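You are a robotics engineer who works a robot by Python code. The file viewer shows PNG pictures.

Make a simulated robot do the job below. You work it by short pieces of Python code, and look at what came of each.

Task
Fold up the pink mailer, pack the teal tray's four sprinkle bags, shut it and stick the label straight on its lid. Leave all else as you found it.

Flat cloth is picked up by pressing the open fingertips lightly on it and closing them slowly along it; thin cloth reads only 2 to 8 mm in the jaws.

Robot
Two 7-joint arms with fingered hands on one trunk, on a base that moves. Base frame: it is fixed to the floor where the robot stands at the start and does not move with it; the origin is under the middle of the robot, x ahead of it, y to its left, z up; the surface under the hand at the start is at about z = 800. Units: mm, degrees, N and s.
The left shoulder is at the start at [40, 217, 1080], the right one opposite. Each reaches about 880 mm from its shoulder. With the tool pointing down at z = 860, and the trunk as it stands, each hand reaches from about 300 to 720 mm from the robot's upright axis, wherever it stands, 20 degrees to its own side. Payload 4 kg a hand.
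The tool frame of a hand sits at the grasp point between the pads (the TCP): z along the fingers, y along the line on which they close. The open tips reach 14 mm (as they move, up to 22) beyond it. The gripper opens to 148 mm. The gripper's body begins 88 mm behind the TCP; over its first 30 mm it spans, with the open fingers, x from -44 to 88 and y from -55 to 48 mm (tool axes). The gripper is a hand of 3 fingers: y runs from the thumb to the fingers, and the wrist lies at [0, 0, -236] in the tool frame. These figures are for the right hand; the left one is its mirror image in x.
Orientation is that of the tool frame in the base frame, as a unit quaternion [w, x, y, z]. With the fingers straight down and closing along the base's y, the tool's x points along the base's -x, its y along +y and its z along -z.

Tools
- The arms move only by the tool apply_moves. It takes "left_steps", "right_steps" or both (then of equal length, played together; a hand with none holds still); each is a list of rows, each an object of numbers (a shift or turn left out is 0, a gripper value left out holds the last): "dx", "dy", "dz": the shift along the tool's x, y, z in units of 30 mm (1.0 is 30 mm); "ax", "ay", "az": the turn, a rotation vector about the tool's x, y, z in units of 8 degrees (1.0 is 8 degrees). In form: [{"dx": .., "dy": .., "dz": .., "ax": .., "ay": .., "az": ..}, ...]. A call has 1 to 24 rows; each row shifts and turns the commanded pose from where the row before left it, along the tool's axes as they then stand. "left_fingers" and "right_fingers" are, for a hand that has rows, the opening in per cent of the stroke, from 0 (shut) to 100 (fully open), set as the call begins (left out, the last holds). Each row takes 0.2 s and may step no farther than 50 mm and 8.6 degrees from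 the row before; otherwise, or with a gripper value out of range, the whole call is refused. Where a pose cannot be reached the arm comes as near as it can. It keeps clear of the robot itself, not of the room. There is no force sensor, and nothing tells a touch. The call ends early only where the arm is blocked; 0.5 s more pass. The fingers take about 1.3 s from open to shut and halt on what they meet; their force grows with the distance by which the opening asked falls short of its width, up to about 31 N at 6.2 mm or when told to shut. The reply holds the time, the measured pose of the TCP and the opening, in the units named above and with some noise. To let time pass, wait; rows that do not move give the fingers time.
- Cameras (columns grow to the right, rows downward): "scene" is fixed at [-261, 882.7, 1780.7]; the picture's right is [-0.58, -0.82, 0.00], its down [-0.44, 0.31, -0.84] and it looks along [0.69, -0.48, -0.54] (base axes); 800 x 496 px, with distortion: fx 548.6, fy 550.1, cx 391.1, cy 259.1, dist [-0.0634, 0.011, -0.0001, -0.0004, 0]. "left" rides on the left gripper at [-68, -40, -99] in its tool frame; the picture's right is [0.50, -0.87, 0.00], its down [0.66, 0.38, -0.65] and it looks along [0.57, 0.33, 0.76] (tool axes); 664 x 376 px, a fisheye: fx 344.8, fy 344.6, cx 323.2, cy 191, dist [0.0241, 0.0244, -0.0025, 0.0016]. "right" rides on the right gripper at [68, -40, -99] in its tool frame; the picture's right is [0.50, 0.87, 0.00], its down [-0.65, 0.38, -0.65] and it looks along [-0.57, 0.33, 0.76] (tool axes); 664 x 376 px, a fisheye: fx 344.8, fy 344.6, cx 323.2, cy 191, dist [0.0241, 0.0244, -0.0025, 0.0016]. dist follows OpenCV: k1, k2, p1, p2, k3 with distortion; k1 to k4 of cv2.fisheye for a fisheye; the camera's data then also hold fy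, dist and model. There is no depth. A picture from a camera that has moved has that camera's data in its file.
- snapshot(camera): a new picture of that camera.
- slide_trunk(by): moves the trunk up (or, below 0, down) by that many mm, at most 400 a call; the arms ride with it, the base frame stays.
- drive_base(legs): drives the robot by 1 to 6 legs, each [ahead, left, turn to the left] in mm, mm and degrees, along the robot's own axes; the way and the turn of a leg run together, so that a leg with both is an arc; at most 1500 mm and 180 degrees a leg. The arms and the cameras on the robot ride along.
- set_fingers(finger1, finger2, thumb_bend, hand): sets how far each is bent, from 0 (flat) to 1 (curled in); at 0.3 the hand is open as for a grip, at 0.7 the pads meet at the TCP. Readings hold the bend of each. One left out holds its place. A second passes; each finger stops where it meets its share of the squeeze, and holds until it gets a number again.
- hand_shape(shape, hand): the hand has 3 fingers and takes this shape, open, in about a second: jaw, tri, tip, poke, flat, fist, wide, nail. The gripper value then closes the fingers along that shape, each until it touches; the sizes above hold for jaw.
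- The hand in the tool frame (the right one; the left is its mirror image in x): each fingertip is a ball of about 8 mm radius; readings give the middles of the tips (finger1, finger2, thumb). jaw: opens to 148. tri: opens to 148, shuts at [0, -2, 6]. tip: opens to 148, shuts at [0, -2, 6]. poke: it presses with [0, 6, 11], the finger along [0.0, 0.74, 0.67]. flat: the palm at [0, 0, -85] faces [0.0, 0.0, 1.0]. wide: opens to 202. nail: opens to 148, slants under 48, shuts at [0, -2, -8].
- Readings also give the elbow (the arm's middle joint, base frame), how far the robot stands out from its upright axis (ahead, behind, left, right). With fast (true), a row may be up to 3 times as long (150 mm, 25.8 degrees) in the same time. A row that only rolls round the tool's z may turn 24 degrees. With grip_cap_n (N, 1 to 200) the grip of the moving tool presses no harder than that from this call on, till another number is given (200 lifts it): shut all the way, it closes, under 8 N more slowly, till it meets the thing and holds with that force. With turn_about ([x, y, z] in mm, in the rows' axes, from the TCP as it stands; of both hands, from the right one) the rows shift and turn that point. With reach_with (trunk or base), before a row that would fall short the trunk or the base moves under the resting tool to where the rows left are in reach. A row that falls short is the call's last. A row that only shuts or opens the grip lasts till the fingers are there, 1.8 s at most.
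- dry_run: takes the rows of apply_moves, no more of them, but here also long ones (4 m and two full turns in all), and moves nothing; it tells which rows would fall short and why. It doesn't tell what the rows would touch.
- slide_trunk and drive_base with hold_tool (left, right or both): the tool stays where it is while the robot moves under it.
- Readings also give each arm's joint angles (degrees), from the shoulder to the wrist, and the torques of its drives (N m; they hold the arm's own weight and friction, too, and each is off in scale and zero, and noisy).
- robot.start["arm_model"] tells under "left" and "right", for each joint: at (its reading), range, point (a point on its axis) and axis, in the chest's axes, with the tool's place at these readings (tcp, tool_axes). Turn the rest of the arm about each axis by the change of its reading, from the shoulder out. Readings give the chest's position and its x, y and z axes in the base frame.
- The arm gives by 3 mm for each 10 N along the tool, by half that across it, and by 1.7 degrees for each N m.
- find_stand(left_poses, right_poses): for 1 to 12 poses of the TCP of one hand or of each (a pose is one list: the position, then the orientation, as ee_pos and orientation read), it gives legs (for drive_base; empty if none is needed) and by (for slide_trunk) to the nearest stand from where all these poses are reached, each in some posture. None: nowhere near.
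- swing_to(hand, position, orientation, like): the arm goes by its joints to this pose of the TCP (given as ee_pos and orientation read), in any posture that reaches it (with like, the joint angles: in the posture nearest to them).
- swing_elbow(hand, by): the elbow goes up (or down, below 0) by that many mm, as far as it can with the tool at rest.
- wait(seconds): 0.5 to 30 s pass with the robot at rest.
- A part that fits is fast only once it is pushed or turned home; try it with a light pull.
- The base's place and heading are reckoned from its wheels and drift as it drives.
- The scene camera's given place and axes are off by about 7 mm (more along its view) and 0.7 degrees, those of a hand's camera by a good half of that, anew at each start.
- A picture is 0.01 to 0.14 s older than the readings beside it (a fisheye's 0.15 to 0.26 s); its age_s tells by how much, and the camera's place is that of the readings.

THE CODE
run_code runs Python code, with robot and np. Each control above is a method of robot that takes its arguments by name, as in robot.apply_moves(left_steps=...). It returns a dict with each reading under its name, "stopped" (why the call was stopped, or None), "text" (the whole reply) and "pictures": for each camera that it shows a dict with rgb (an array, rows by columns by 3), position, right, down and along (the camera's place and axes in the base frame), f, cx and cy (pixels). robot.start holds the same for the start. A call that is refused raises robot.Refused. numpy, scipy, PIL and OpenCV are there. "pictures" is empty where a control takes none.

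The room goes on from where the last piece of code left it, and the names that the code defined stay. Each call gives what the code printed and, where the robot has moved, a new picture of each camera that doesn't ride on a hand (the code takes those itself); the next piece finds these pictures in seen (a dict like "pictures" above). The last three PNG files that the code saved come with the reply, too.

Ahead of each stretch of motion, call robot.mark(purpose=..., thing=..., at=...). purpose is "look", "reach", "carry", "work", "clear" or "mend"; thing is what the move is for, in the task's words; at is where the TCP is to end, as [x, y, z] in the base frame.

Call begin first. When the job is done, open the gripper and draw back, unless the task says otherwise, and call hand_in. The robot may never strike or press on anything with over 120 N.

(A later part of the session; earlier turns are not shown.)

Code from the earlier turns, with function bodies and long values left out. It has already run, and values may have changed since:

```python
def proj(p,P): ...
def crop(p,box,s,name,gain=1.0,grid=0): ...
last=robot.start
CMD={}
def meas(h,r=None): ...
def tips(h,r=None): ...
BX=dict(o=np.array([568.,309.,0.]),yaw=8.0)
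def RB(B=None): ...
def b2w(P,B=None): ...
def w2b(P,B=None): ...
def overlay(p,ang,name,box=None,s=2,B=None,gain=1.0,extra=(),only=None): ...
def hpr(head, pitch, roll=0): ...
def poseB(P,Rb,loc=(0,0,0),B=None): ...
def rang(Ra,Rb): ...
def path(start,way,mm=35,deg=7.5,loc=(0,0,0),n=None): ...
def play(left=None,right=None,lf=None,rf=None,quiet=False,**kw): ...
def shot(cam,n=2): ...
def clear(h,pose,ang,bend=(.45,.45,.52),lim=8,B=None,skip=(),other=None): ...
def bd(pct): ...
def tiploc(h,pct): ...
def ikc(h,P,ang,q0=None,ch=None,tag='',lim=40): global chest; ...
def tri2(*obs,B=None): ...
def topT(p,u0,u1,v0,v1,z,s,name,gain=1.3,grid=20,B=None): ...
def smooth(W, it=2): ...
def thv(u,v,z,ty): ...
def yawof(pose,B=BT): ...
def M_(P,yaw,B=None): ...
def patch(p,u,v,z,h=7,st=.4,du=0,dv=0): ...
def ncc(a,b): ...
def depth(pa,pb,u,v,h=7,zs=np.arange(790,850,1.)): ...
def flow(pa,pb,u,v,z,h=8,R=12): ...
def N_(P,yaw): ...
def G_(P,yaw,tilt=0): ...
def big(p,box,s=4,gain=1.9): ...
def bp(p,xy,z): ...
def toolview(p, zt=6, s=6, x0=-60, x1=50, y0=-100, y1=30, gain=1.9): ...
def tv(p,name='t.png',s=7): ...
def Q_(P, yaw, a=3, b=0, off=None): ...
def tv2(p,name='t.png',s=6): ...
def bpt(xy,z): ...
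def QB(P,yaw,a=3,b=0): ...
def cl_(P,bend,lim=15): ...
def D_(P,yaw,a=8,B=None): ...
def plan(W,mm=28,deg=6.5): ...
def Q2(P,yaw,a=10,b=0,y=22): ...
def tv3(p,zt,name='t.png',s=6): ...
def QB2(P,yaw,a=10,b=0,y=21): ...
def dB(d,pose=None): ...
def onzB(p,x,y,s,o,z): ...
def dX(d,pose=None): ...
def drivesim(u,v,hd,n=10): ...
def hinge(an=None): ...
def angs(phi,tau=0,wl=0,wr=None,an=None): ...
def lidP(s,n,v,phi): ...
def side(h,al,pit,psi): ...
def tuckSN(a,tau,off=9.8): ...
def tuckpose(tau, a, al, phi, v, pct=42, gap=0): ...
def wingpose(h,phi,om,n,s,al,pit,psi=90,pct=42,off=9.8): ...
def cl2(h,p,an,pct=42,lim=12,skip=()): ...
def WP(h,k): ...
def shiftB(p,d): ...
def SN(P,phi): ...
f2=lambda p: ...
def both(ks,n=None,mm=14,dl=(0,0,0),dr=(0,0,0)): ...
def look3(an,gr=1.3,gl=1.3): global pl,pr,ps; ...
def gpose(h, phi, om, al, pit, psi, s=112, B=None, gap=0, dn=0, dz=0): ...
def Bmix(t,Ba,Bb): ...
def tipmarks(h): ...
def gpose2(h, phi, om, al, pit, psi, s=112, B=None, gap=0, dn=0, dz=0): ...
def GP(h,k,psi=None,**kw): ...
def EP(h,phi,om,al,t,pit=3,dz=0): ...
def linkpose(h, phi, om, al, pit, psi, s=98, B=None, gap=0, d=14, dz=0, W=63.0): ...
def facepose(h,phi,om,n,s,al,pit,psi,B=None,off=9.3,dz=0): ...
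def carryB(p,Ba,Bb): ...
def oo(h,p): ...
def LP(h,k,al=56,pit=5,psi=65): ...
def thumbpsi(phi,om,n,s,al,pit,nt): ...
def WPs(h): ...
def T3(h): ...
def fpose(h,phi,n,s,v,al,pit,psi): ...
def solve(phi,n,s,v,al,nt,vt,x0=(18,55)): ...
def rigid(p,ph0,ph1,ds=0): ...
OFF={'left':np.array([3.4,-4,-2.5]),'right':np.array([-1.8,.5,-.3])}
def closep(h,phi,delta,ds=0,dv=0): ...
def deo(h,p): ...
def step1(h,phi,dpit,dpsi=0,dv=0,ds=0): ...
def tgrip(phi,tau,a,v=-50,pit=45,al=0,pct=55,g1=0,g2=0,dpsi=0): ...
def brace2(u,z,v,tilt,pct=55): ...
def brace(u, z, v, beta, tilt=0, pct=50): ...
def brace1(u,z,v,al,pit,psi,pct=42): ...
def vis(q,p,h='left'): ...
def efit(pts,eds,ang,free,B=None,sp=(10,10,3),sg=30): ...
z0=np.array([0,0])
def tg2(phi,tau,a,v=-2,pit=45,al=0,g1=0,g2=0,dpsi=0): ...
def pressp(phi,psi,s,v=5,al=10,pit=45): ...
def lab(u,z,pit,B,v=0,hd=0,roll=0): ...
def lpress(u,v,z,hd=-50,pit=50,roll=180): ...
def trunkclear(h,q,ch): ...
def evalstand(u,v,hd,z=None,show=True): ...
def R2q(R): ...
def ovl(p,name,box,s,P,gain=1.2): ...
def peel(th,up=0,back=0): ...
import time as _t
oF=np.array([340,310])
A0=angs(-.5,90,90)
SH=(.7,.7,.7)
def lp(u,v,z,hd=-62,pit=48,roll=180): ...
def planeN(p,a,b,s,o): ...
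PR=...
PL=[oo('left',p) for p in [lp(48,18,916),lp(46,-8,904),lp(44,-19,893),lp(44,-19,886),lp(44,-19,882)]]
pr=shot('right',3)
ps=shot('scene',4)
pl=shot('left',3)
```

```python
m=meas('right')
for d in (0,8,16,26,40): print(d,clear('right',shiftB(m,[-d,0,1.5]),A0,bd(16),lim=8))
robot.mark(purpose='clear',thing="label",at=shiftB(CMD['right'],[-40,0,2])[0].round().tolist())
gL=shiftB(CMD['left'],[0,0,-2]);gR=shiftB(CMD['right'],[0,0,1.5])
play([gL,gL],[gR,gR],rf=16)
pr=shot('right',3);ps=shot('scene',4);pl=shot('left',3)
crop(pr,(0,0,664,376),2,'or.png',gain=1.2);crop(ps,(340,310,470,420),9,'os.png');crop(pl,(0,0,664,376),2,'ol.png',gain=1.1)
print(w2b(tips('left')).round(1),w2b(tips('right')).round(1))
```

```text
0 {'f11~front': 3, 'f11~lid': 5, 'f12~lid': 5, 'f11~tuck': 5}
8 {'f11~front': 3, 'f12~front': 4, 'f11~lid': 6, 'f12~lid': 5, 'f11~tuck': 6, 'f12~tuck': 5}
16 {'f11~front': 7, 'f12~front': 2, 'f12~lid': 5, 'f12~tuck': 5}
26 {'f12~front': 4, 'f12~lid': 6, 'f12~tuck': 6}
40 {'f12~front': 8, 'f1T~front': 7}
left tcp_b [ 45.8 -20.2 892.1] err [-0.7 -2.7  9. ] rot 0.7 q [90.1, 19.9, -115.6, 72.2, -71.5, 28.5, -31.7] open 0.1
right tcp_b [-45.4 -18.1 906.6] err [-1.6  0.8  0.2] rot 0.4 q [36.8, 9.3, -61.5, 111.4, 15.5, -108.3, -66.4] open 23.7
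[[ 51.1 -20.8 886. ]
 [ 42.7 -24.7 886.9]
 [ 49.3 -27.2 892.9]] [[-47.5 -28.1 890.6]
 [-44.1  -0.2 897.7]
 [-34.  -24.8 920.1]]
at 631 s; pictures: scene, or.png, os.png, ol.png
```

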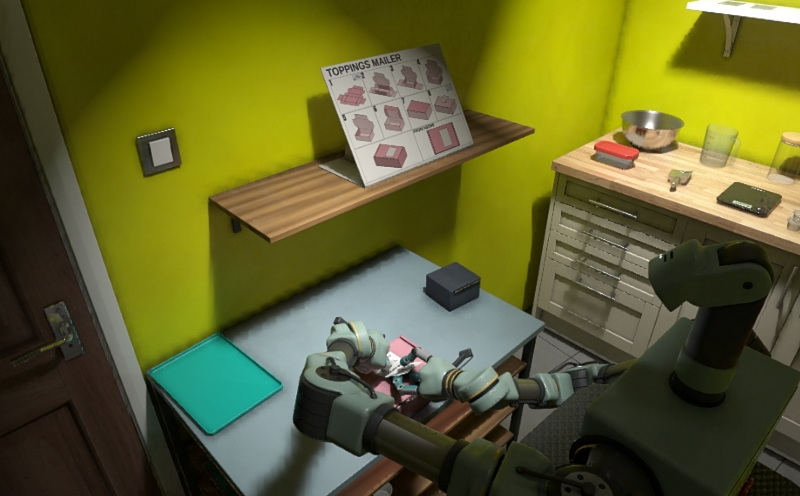

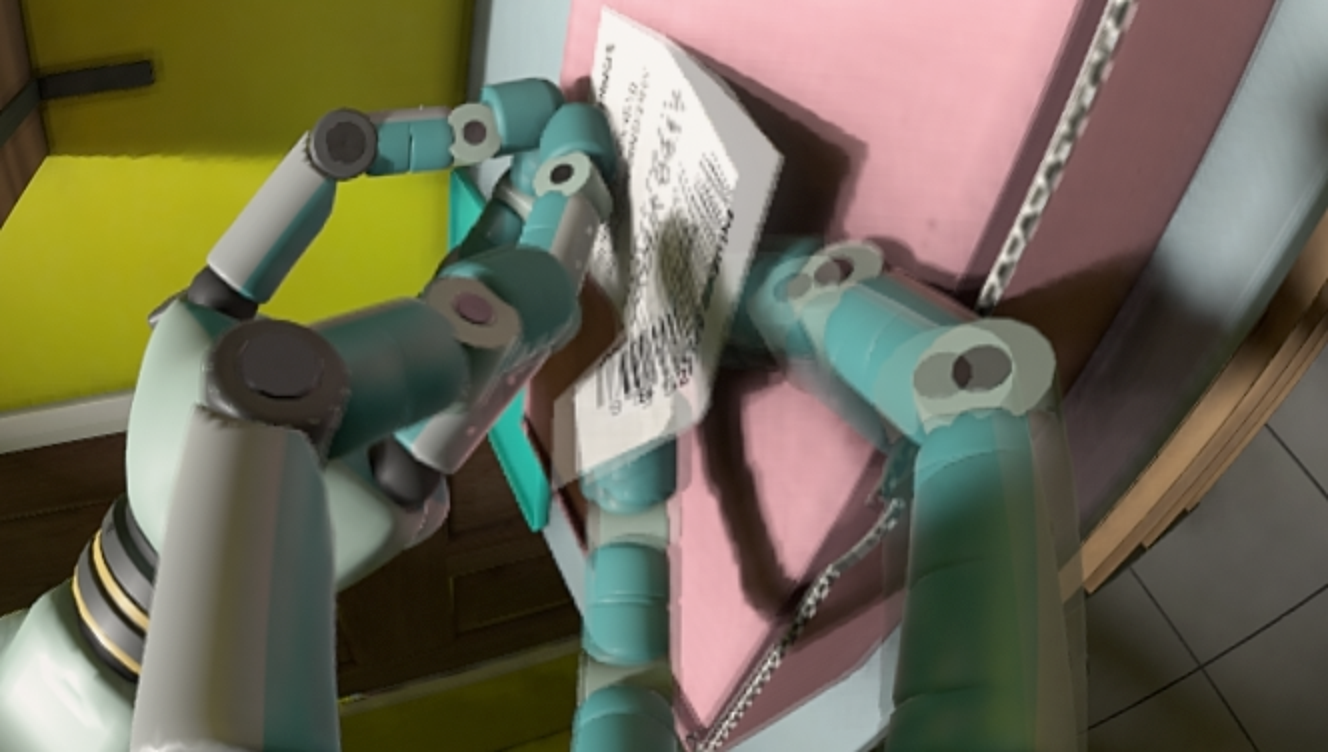

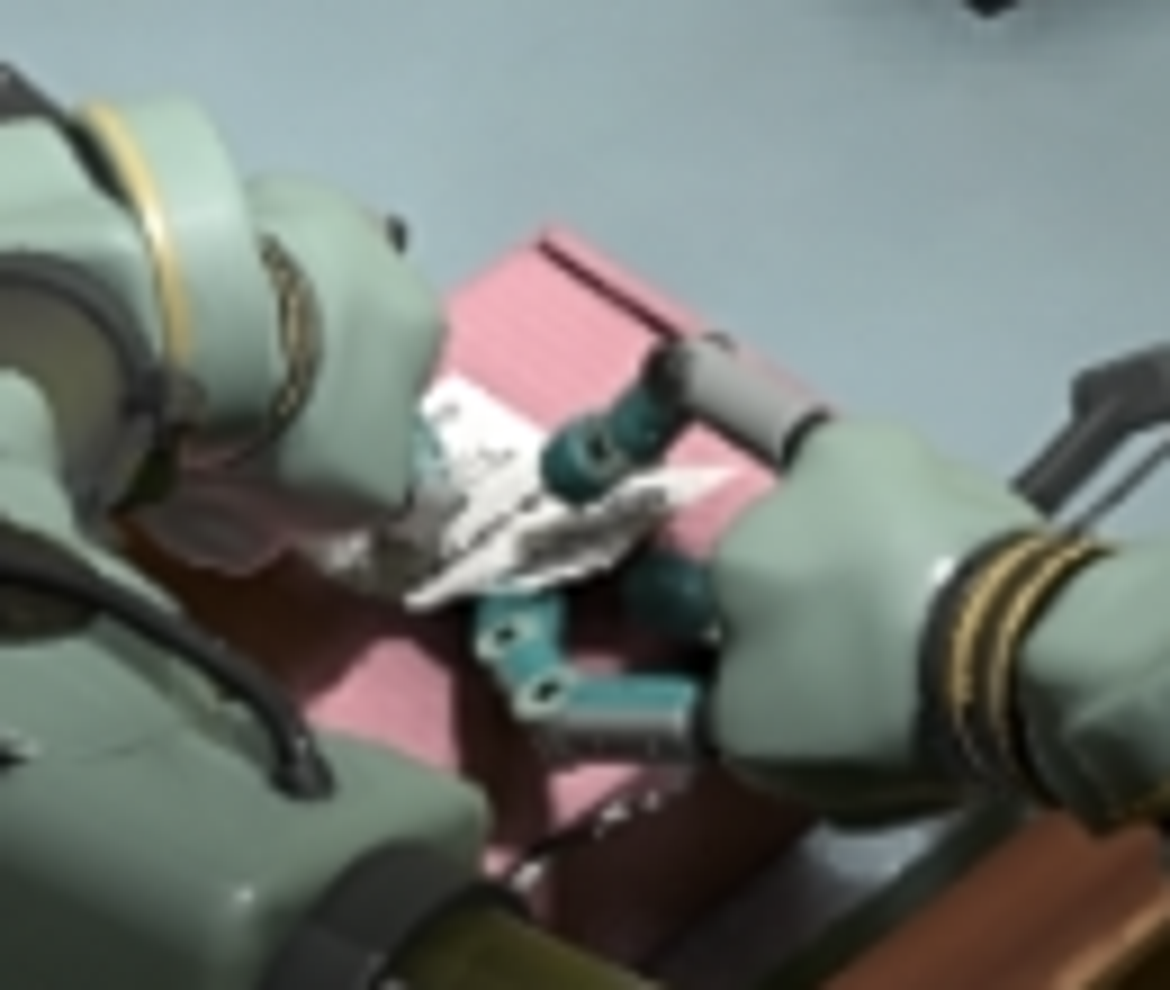

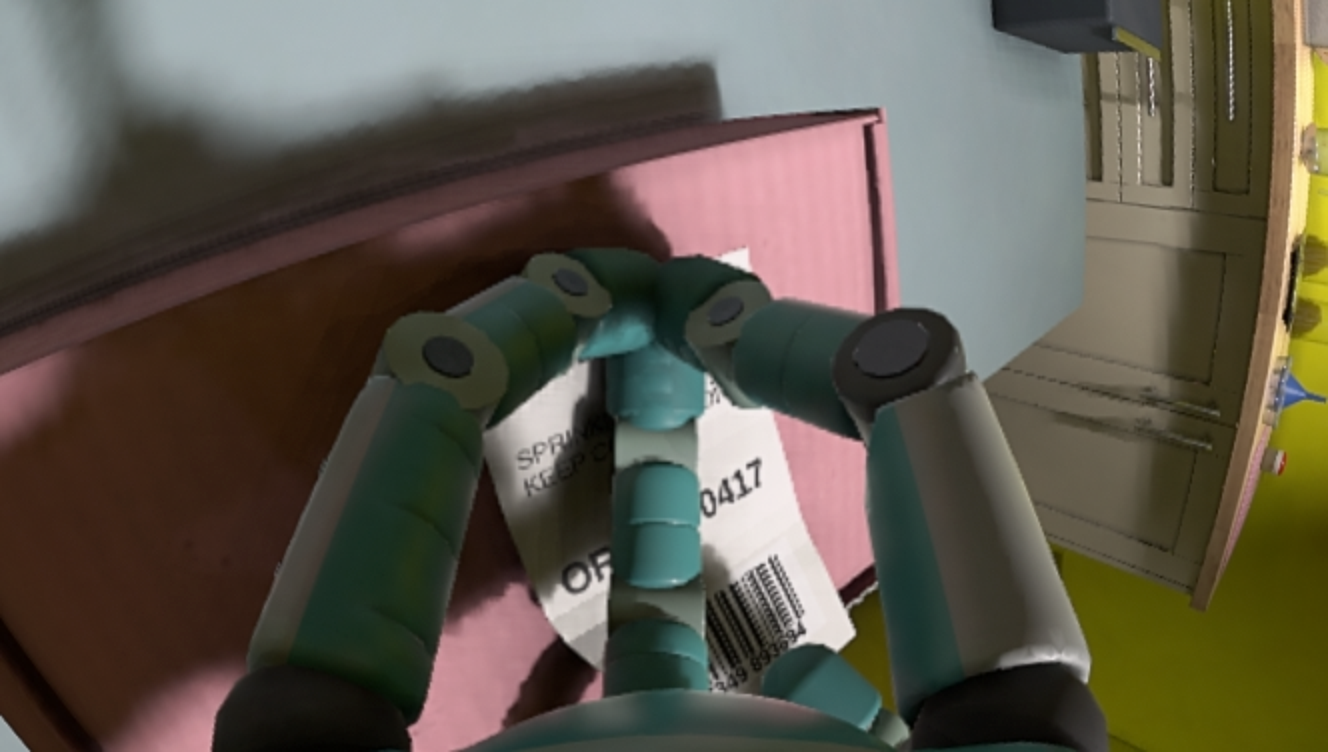

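```python
_t.sleep(1.)
pr=shot('right',3);ps=shot('scene',4);pl=shot('left',3)
overlay(pr,A0,'or.png',(200,0,664,376),3,gain=1.2,only=['lid','oL','oR','front']);overlay(ps,A0,'os.png',(340,310,470,420),9,only=['lid','oL','oR','front']);topT(pl,-110,110,-150,150,876,4,'c3.png',gain=1.1,B=BX);
```

```text
at 631 s; pictures: or.png, os.png, c3.png
```

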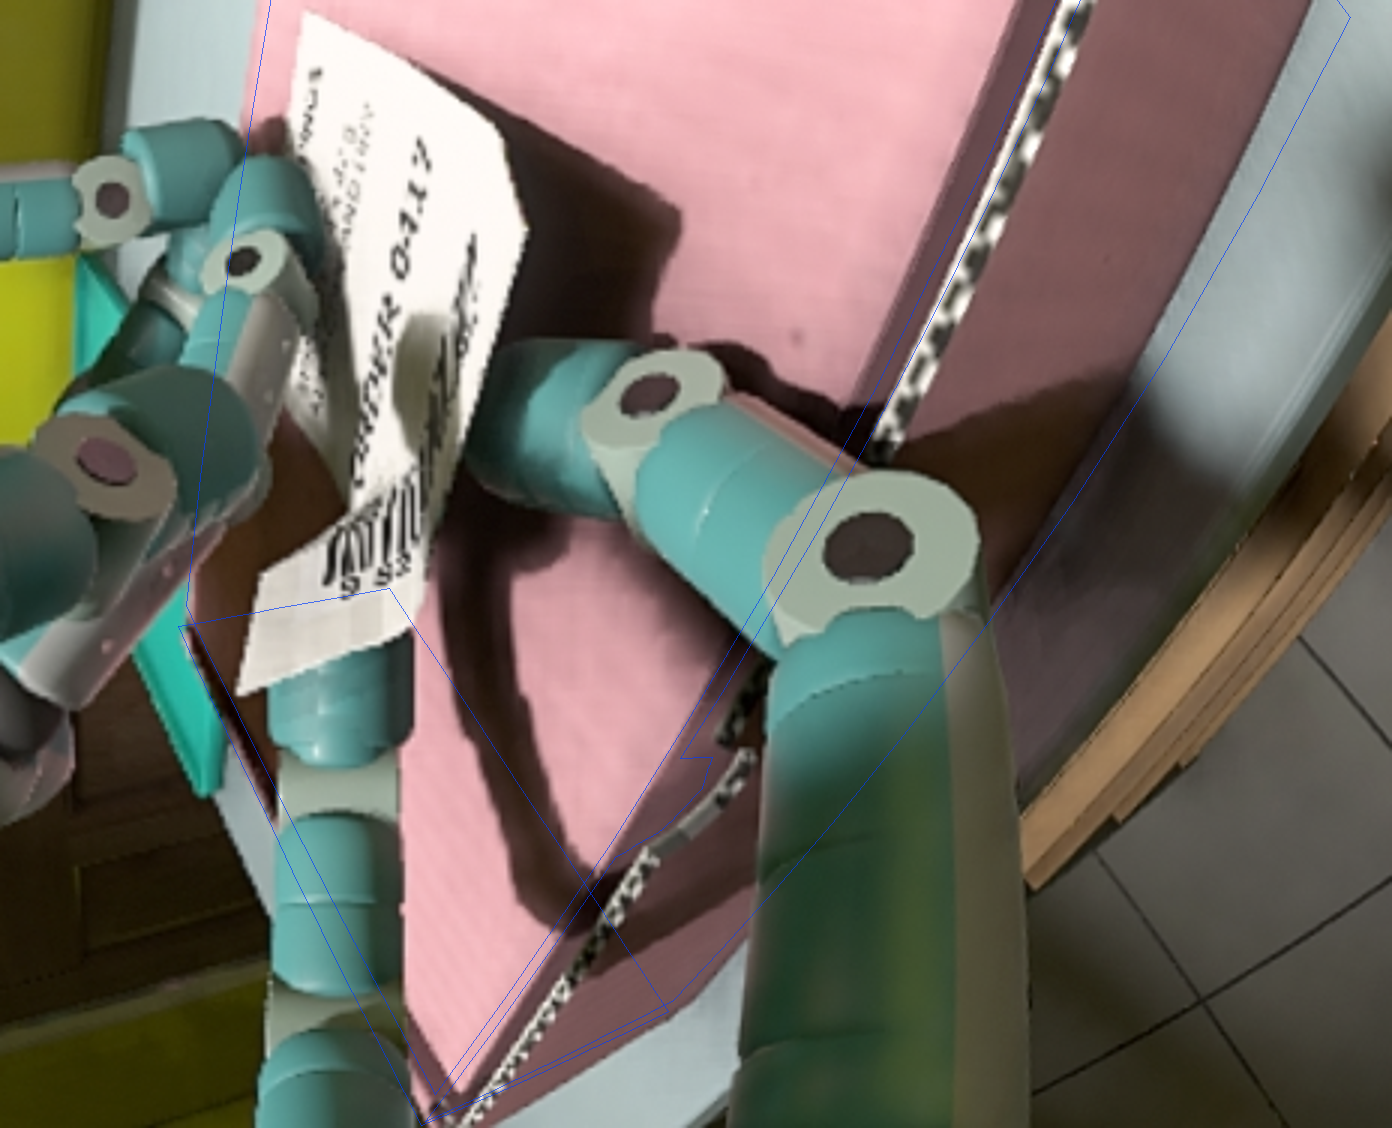

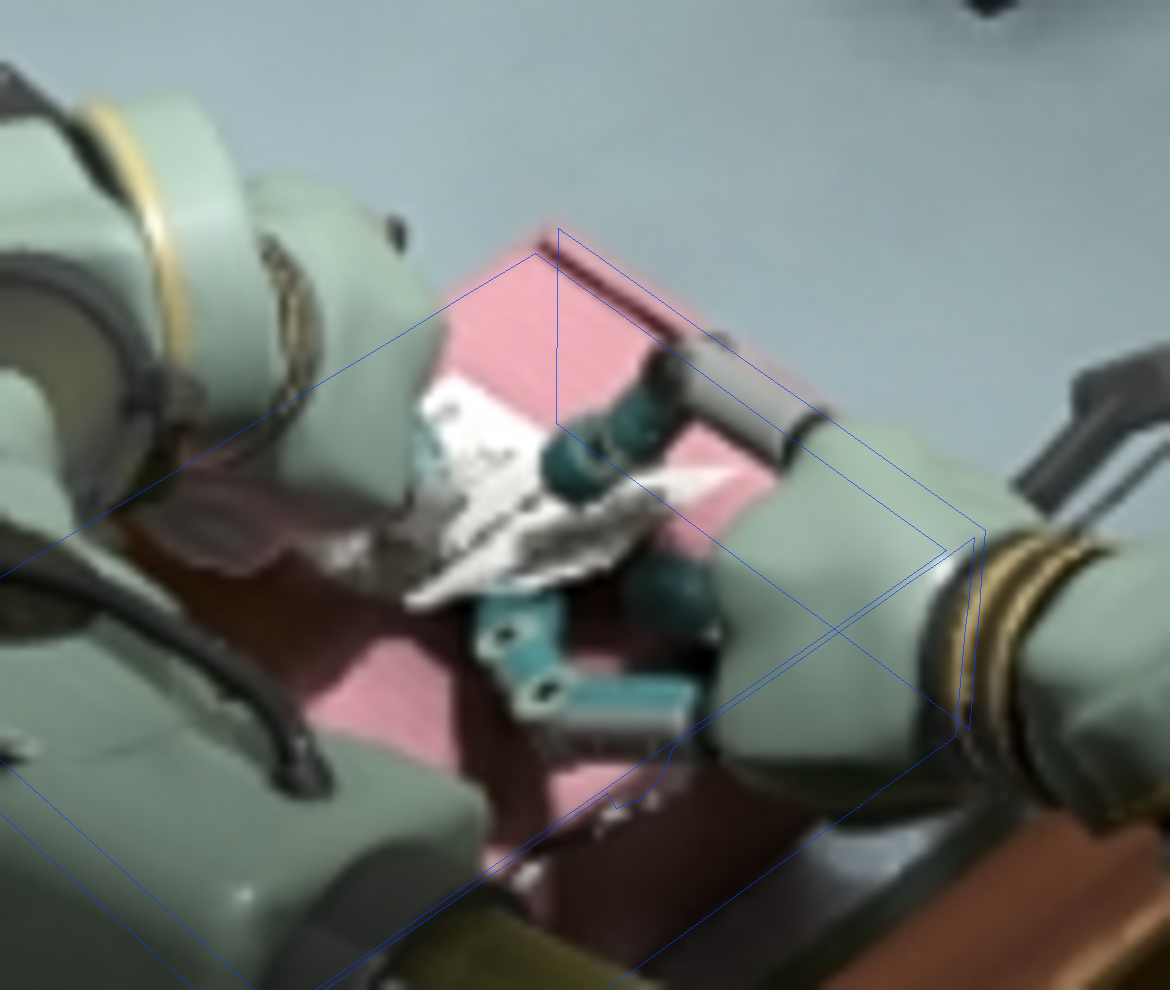

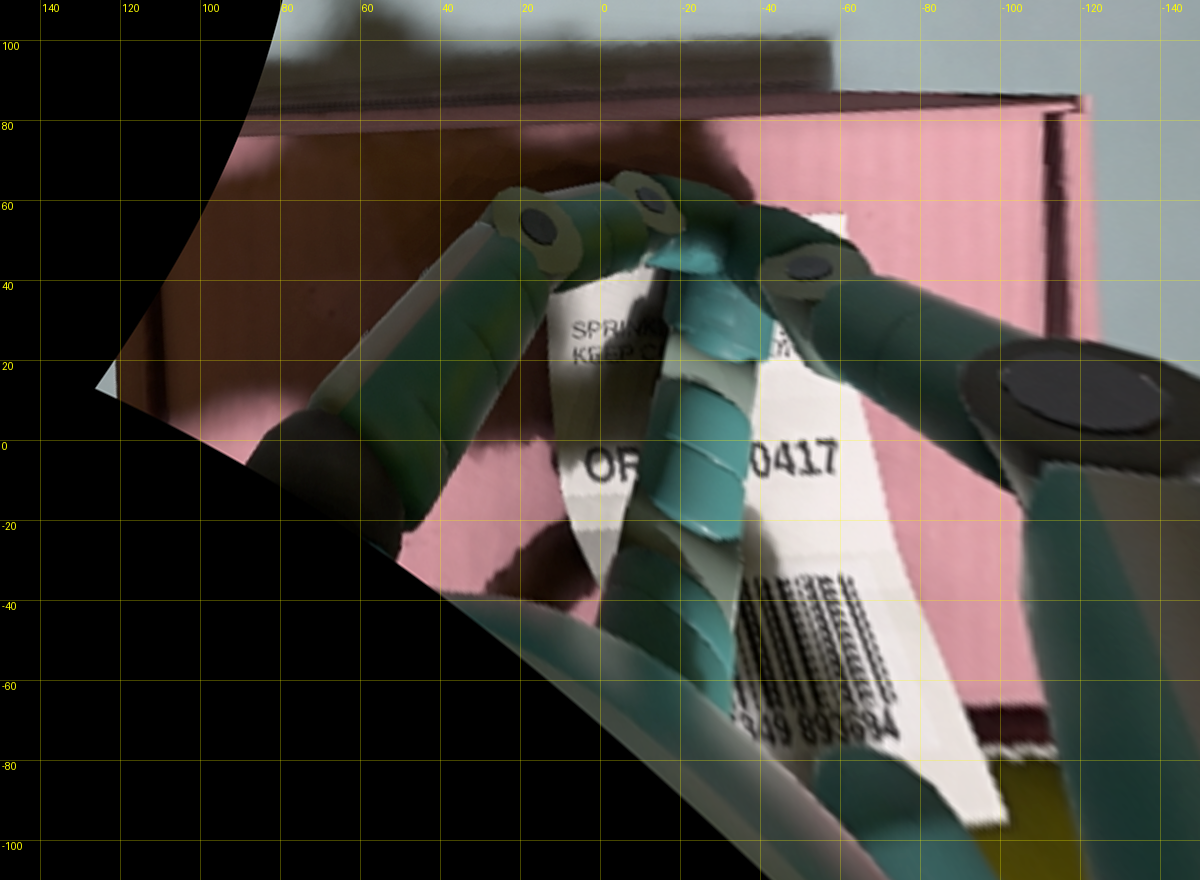

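```python
g=CMD['right']
PR=[shiftB(g,d) for d in ([-7,0,1.5],[-16,0,2.5],[-27,0,2.5],[-40,0,2.5],[-52,0,4])]
ikc('right',PR,A0)
robot.mark(purpose='clear',thing="label",at=PR[-1][0].round().tolist())
play(None,PR);_t.sleep(.6)
pr=shot('right',2);ps=shot('scene',3);pl=shot('left',2)
crop(pr,(0,0,664,376),2,'or.png',gain=1.2);crop(ps,(340,310,470,420),9,'os.png');topT(pl,-110,110,-150,150,876,4,'c3.png',gain=1.1,B=BX);
```

```text
right 5 worst 0.0 marg 25 q4 112..119 [  27.    6.  -58.  119.   10. -113.  -72.] elb [-392. -247.  873.] {}
right tcp_b [-96.7 -19.6 911.7] err [-0.9 -0.7  1.3] rot 0.2 q [30.5, 8.0, -61.4, 120.7, 14.1, -117.3, -66.3] open 24.7
at 632 s; pictures: scene, or.png, os.png, c3.png
```

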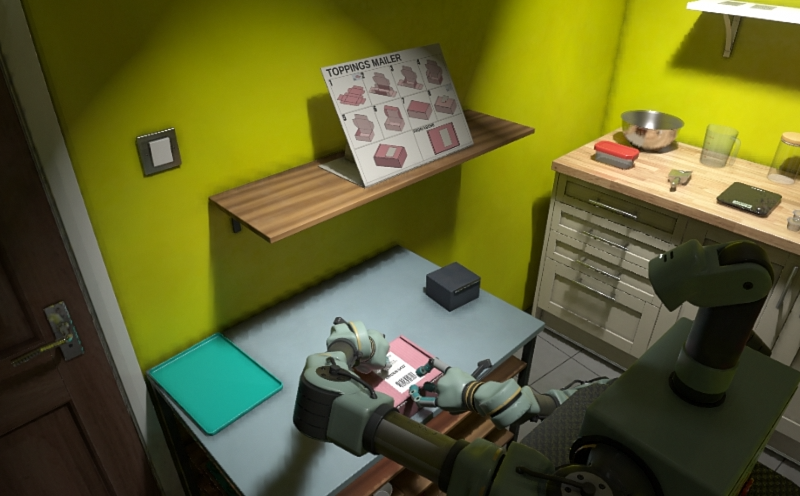

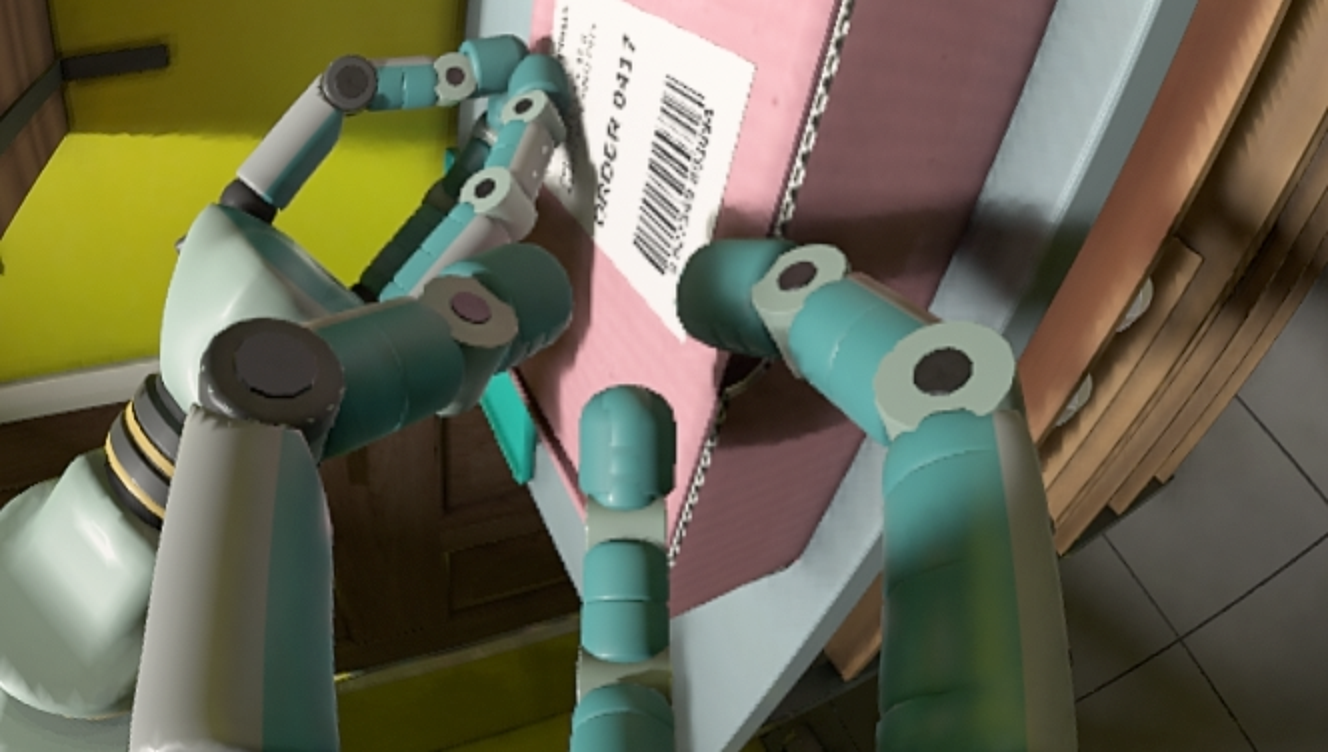

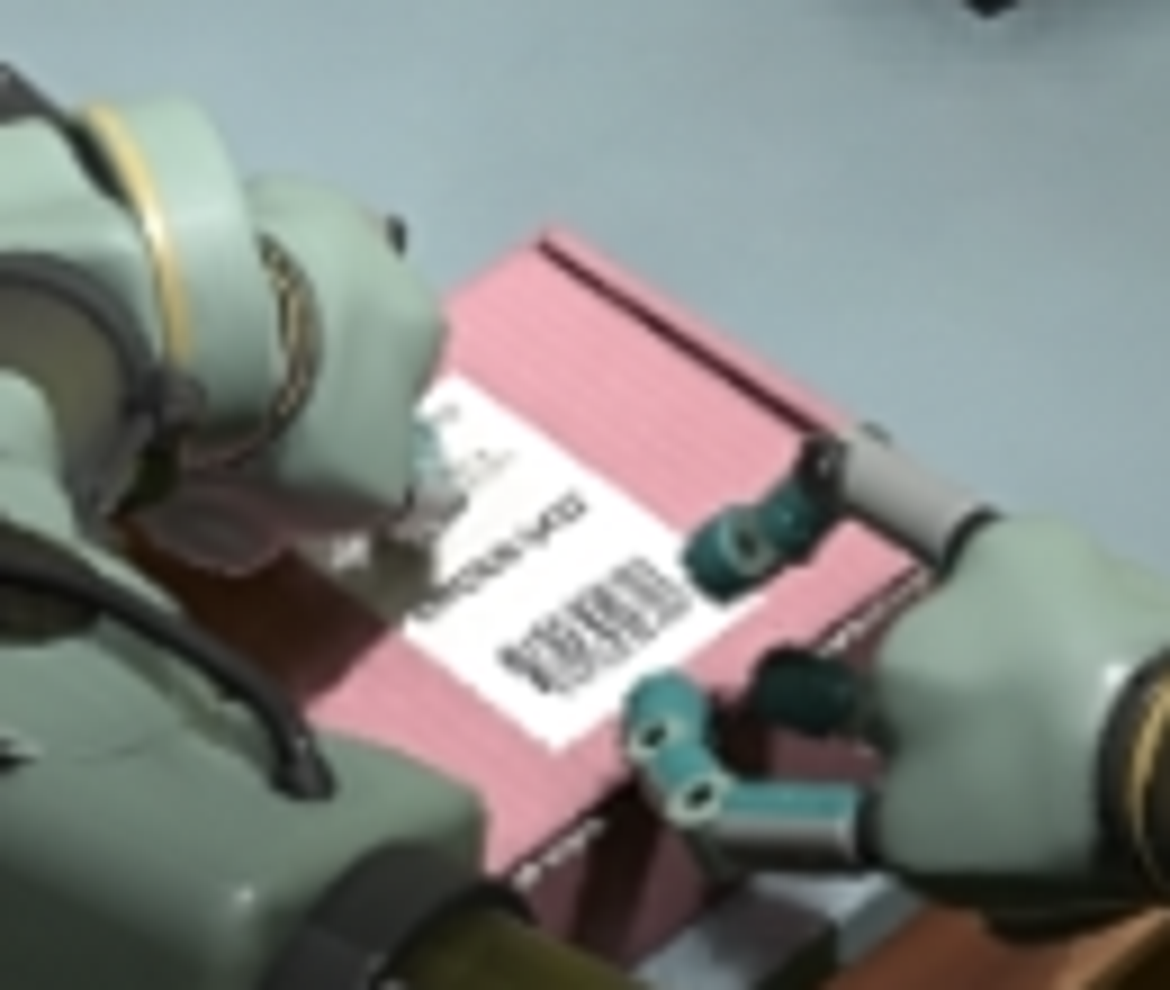

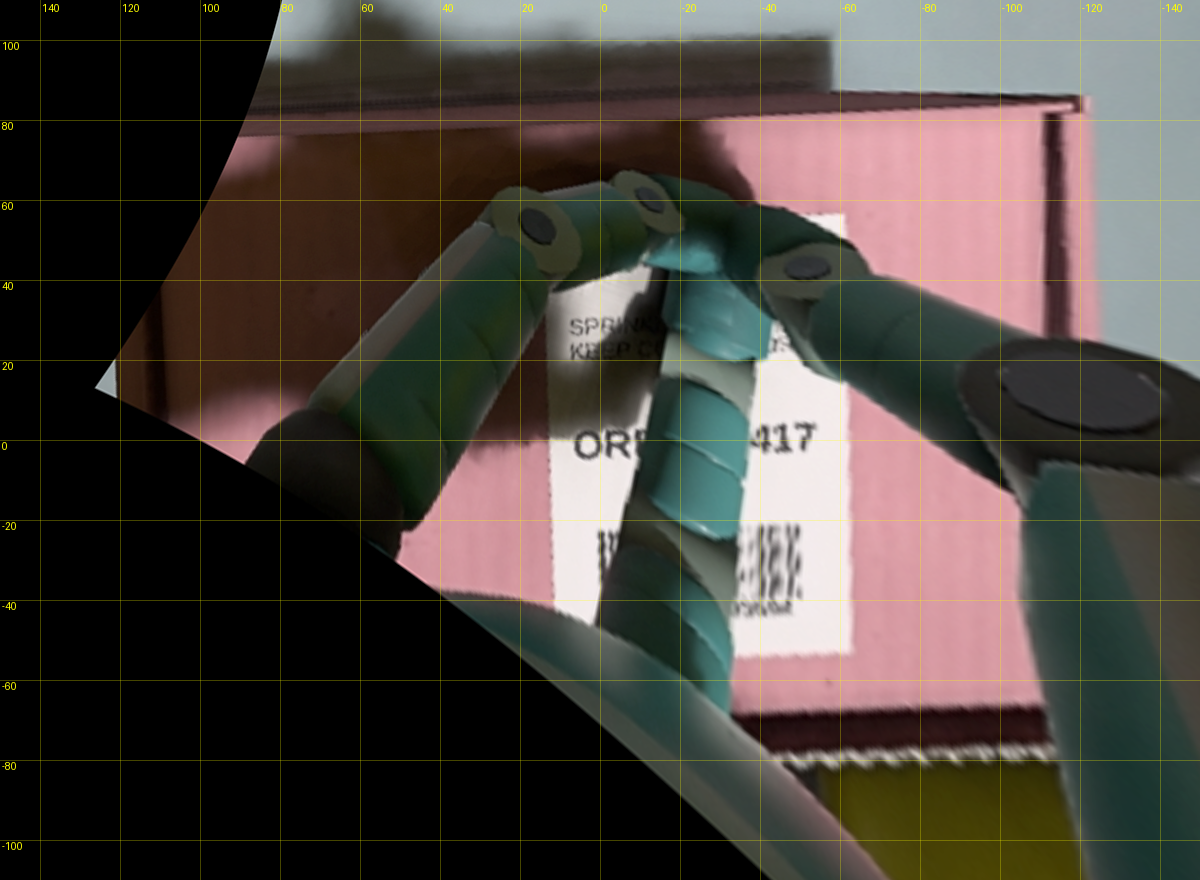

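```python
def rect2px(p,x,y,u1=110,v1=150,s=4,z=876):
    return (proj(p,b2w(np.array([[u1-y/s,v1-x/s,z]])))[0]+.5)
for nm,a,b in [('nr',(755,63),(853,653)),('spot',(775,101),(829,683))]:
    print(nm,tri2((pr,*a,2,z0),(pl,*rect2px(pl,*b),1,z0),B=BX))
print('nl',tri2((pr,682,343,2,z0),(ps,556,752,9,oF),B=BX))
print('fr',tri2((pl,*rect2px(pl,845,213),1,z0),(ps,453,373,9,oF),B=BX))
topT(ps,-110,110,-150,150,873,4,'c1.png',gain=1.1,B=BX);topT(pr,-110,110,-150,150,873,4,'c2.png',gain=1.1,B=BX);
print(w2b(tips('left')).round(1))
```

```text
nr (array([-58. , -65.9, 872.1]), [0.9, 0.9])
spot (array([-67.1, -60.7, 871.1]), [0.9, 0.9])
nl (array([-62. ,  10.1, 872.6]), [0.4, 0.4])
fr (array([ 56.3, -62.6, 874.4]), [0.1, 0.1])
[[ 51.  -20.8 885.8]
 [ 42.6 -24.7 886.7]
 [ 49.2 -27.2 892.7]]
at 632 s; pictures: c1.png, c2.png
```

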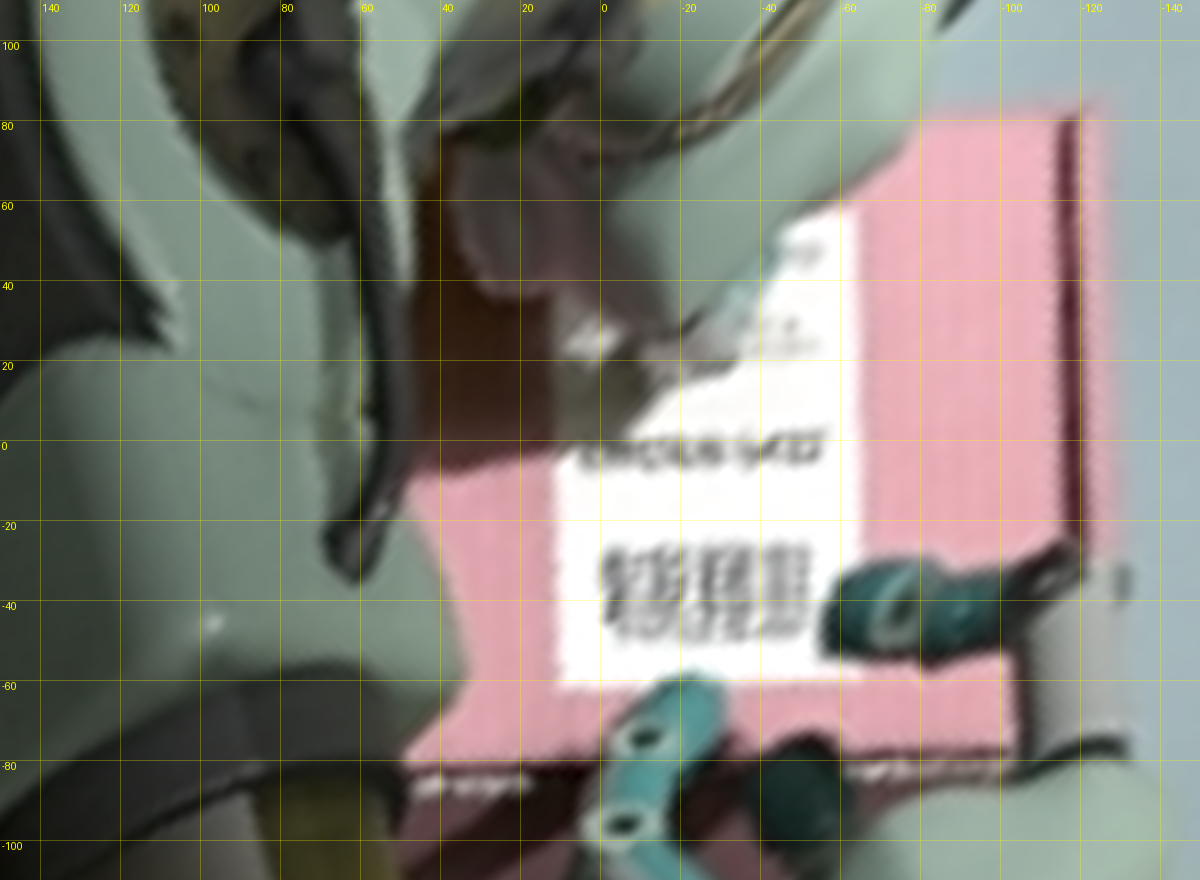

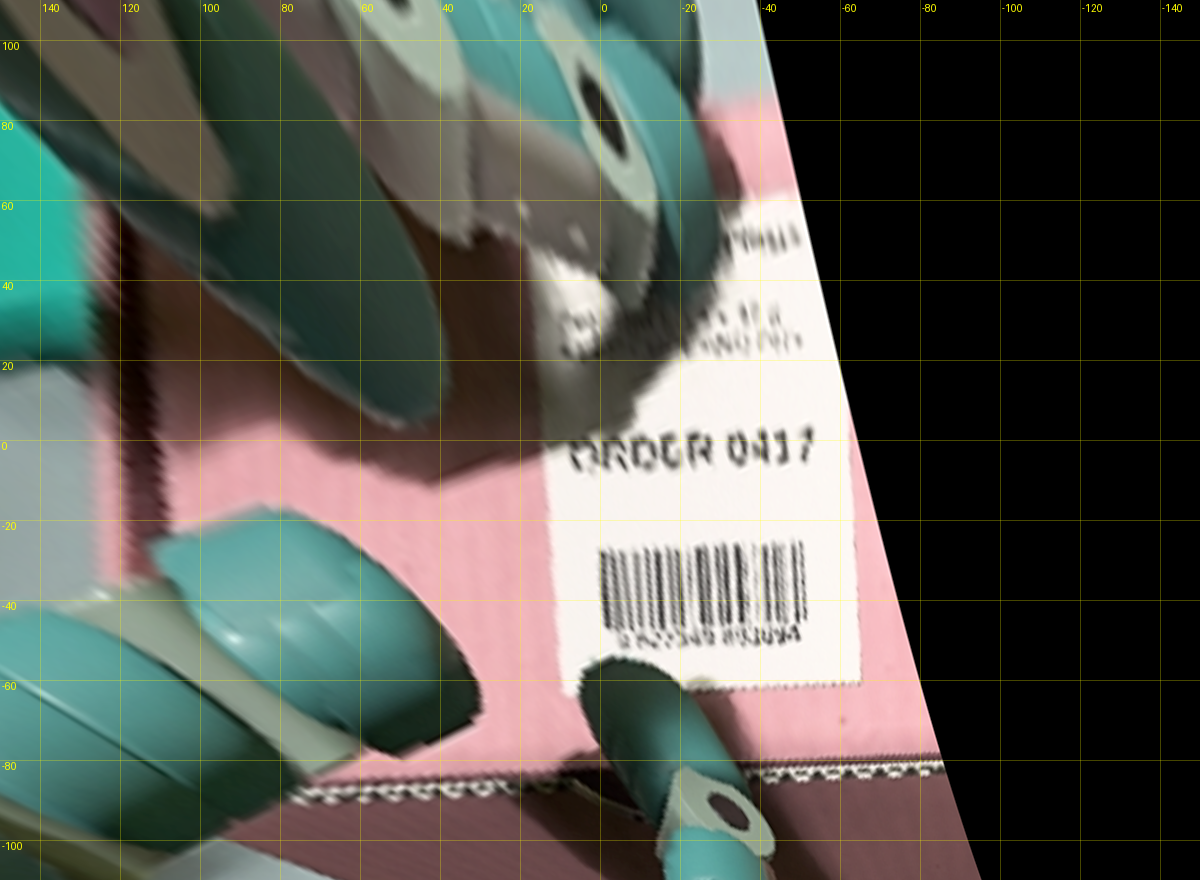

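```python
BB=dict(o=b2w([-2,-26,0]),yaw=BX['yaw']+1.9,z=BX['z'])   # label centre frame
T20=tiploc('right',20);MID=(T20[0]+T20[1])/2
def ztop(u): return 873.2+.021*u
def dab(u,v,h,pit=52): return poseB([u,v,ztop(u)+10.3+h],hpr(0,pit,180),MID,BB)
D=[(47.5,9.5),(47.5,-9.5),(28.5,9.5),(9.5,-9.5),(-9.5,9.5),(-28.5,-9.5),(-47.5,9.5),(-47.5,-9.5)]
Lend=lp(0,215,975,hd=-62,pit=45)
PLr=path(CMD['left'],smooth([CMD['left'],shiftB(CMD['left'],[0,3,30]),Lend],1)[1:],mm=30)
PRa=path(CMD['right'],smooth([CMD['right'],lab(-80,918,36,BX,v=-20,roll=10),dab(0,5,22),dab(47.5,9.5,8)],1)[1:],n=len(PLr))
Ab=angs(-1.3,90,90)
for a,b in zip(PLr,PRa): print(w2b(b[0]).round(),clear('right',b,Ab,bd(20),lim=14,other=a+(SH,)))
ikc('right',PRa+[dab(u,v,0) for u,v in D],Ab);ikc('left',PLr,Ab)
print(clear('right',dab(-47.5,9.5,0),Ab,bd(20),lim=10),max(rang(a[1],b[1]) for a,b in zip([CMD['right']]+PRa,PRa)))
```

```text
[-93. -19. 913.] {}
[-90. -19. 916.] {}
[-80. -20. 918.] {}
[-67. -20. 919.] {}
[-49. -20. 919.] {}
[-29. -20. 918.] {}
[ -9. -20. 917.] {}
[ 11. -19. 914.] {}
[ 31. -17. 910.] {}
[ 50. -15. 904.] {'f12~lid': 13, 'f1T~lid': 11, 'f22~lid': 13, 'f2T~lid': 11}
 right 18 worst 0.0 marg 24 q4 79..119 [  71.   17.  -86.  105.   69. -107.  -62.] elb [-236. -317. 1077.] {}
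 left 10 worst 0.0 marg 40 q4 72..85 [ 79.  54. -81.  84. -85.  62. -58.] elb [-335.  476. 1153.] {}
{'f12~lid': 5, 'f1T~lid': 3, 'f22~lid': 5, 'f2T~lid': 3} 4.359355347657276
at 632 s; pictures: none, as the robot has not moved
```

```python
robot.mark(purpose='reach',thing="label",at=PRa[-1][0].round().tolist())
ok=play(PLr,PRa,lf=45,rf=20)
print(w2b(tips('right'),BB).round(1),last['right_joint torques'])
e=(meas('right')[0]-CMD['right'][0])@RB();OFF['right']=-e;print(e)
robot.mark(purpose='work',thing="label",at=dab(*D[-1],0)[0].round().tolist())
play(None,[oo('right',dab(*D[0],1)),oo('right',dab(*D[0],-4))])
print(w2b(tips('right'),BB).round(1),last['right_fingertips'],last['right_joint torques'])
pr=shot('right',2);ps=shot('scene',3);pl=shot('left',2)
crop(pr,(0,0,664,376),2,'or.png',gain=1.1);crop(ps,(320,300,470,450),7,'os.png');crop(pl,(0,0,664,376),2,'ol.png',gain=1.1);
```

```text
left tcp_b [ -0.4 214.5 985.7] err [ 0.3 -1.8  3.6] rot 0.3 q [99.0, 53.6, -110.6, 86.6, -63.1, 47.5, -61.2] open 66.2
right tcp_b [ 47.5 -13.4 906. ] err [-3.   1.4  1.8] rot 0.1 q [53.4, 1.2, -47.5, 83.2, 49.3, -111.6, -98.5] open 30.1
[[ 44.1  -8.1 894. ]
 [ 44.8  31.6 894.4]
 [ 71.9  10.8 915.3]] [22.29, -1.4, 4.14, 3.5, -0.34, 0.08, 0.09]
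[-3.   1.4  1.8]
right tcp_b [ 51.8 -13.9 894.2] err [-1.6  2.2  3.7] rot 0.2 q [53.4, 1.5, -48.6, 81.0, 47.7, -107.8, -100.0] open 30.2
[[ 50.4  -8.6 884.5]
 [ 49.8  29.6 885.3]
 [ 76.2  10.1 903.6]] [[18.9, 9.0, 5.2], [-19.3, 8.9, 4.3], [0.2, -23.1, 6.2]] [18.39, -0.49, 3.09, 1.88, 0.12, -0.02, -0.02]
at 637 s; pictures: scene, or.png, os.png, ol.png
```

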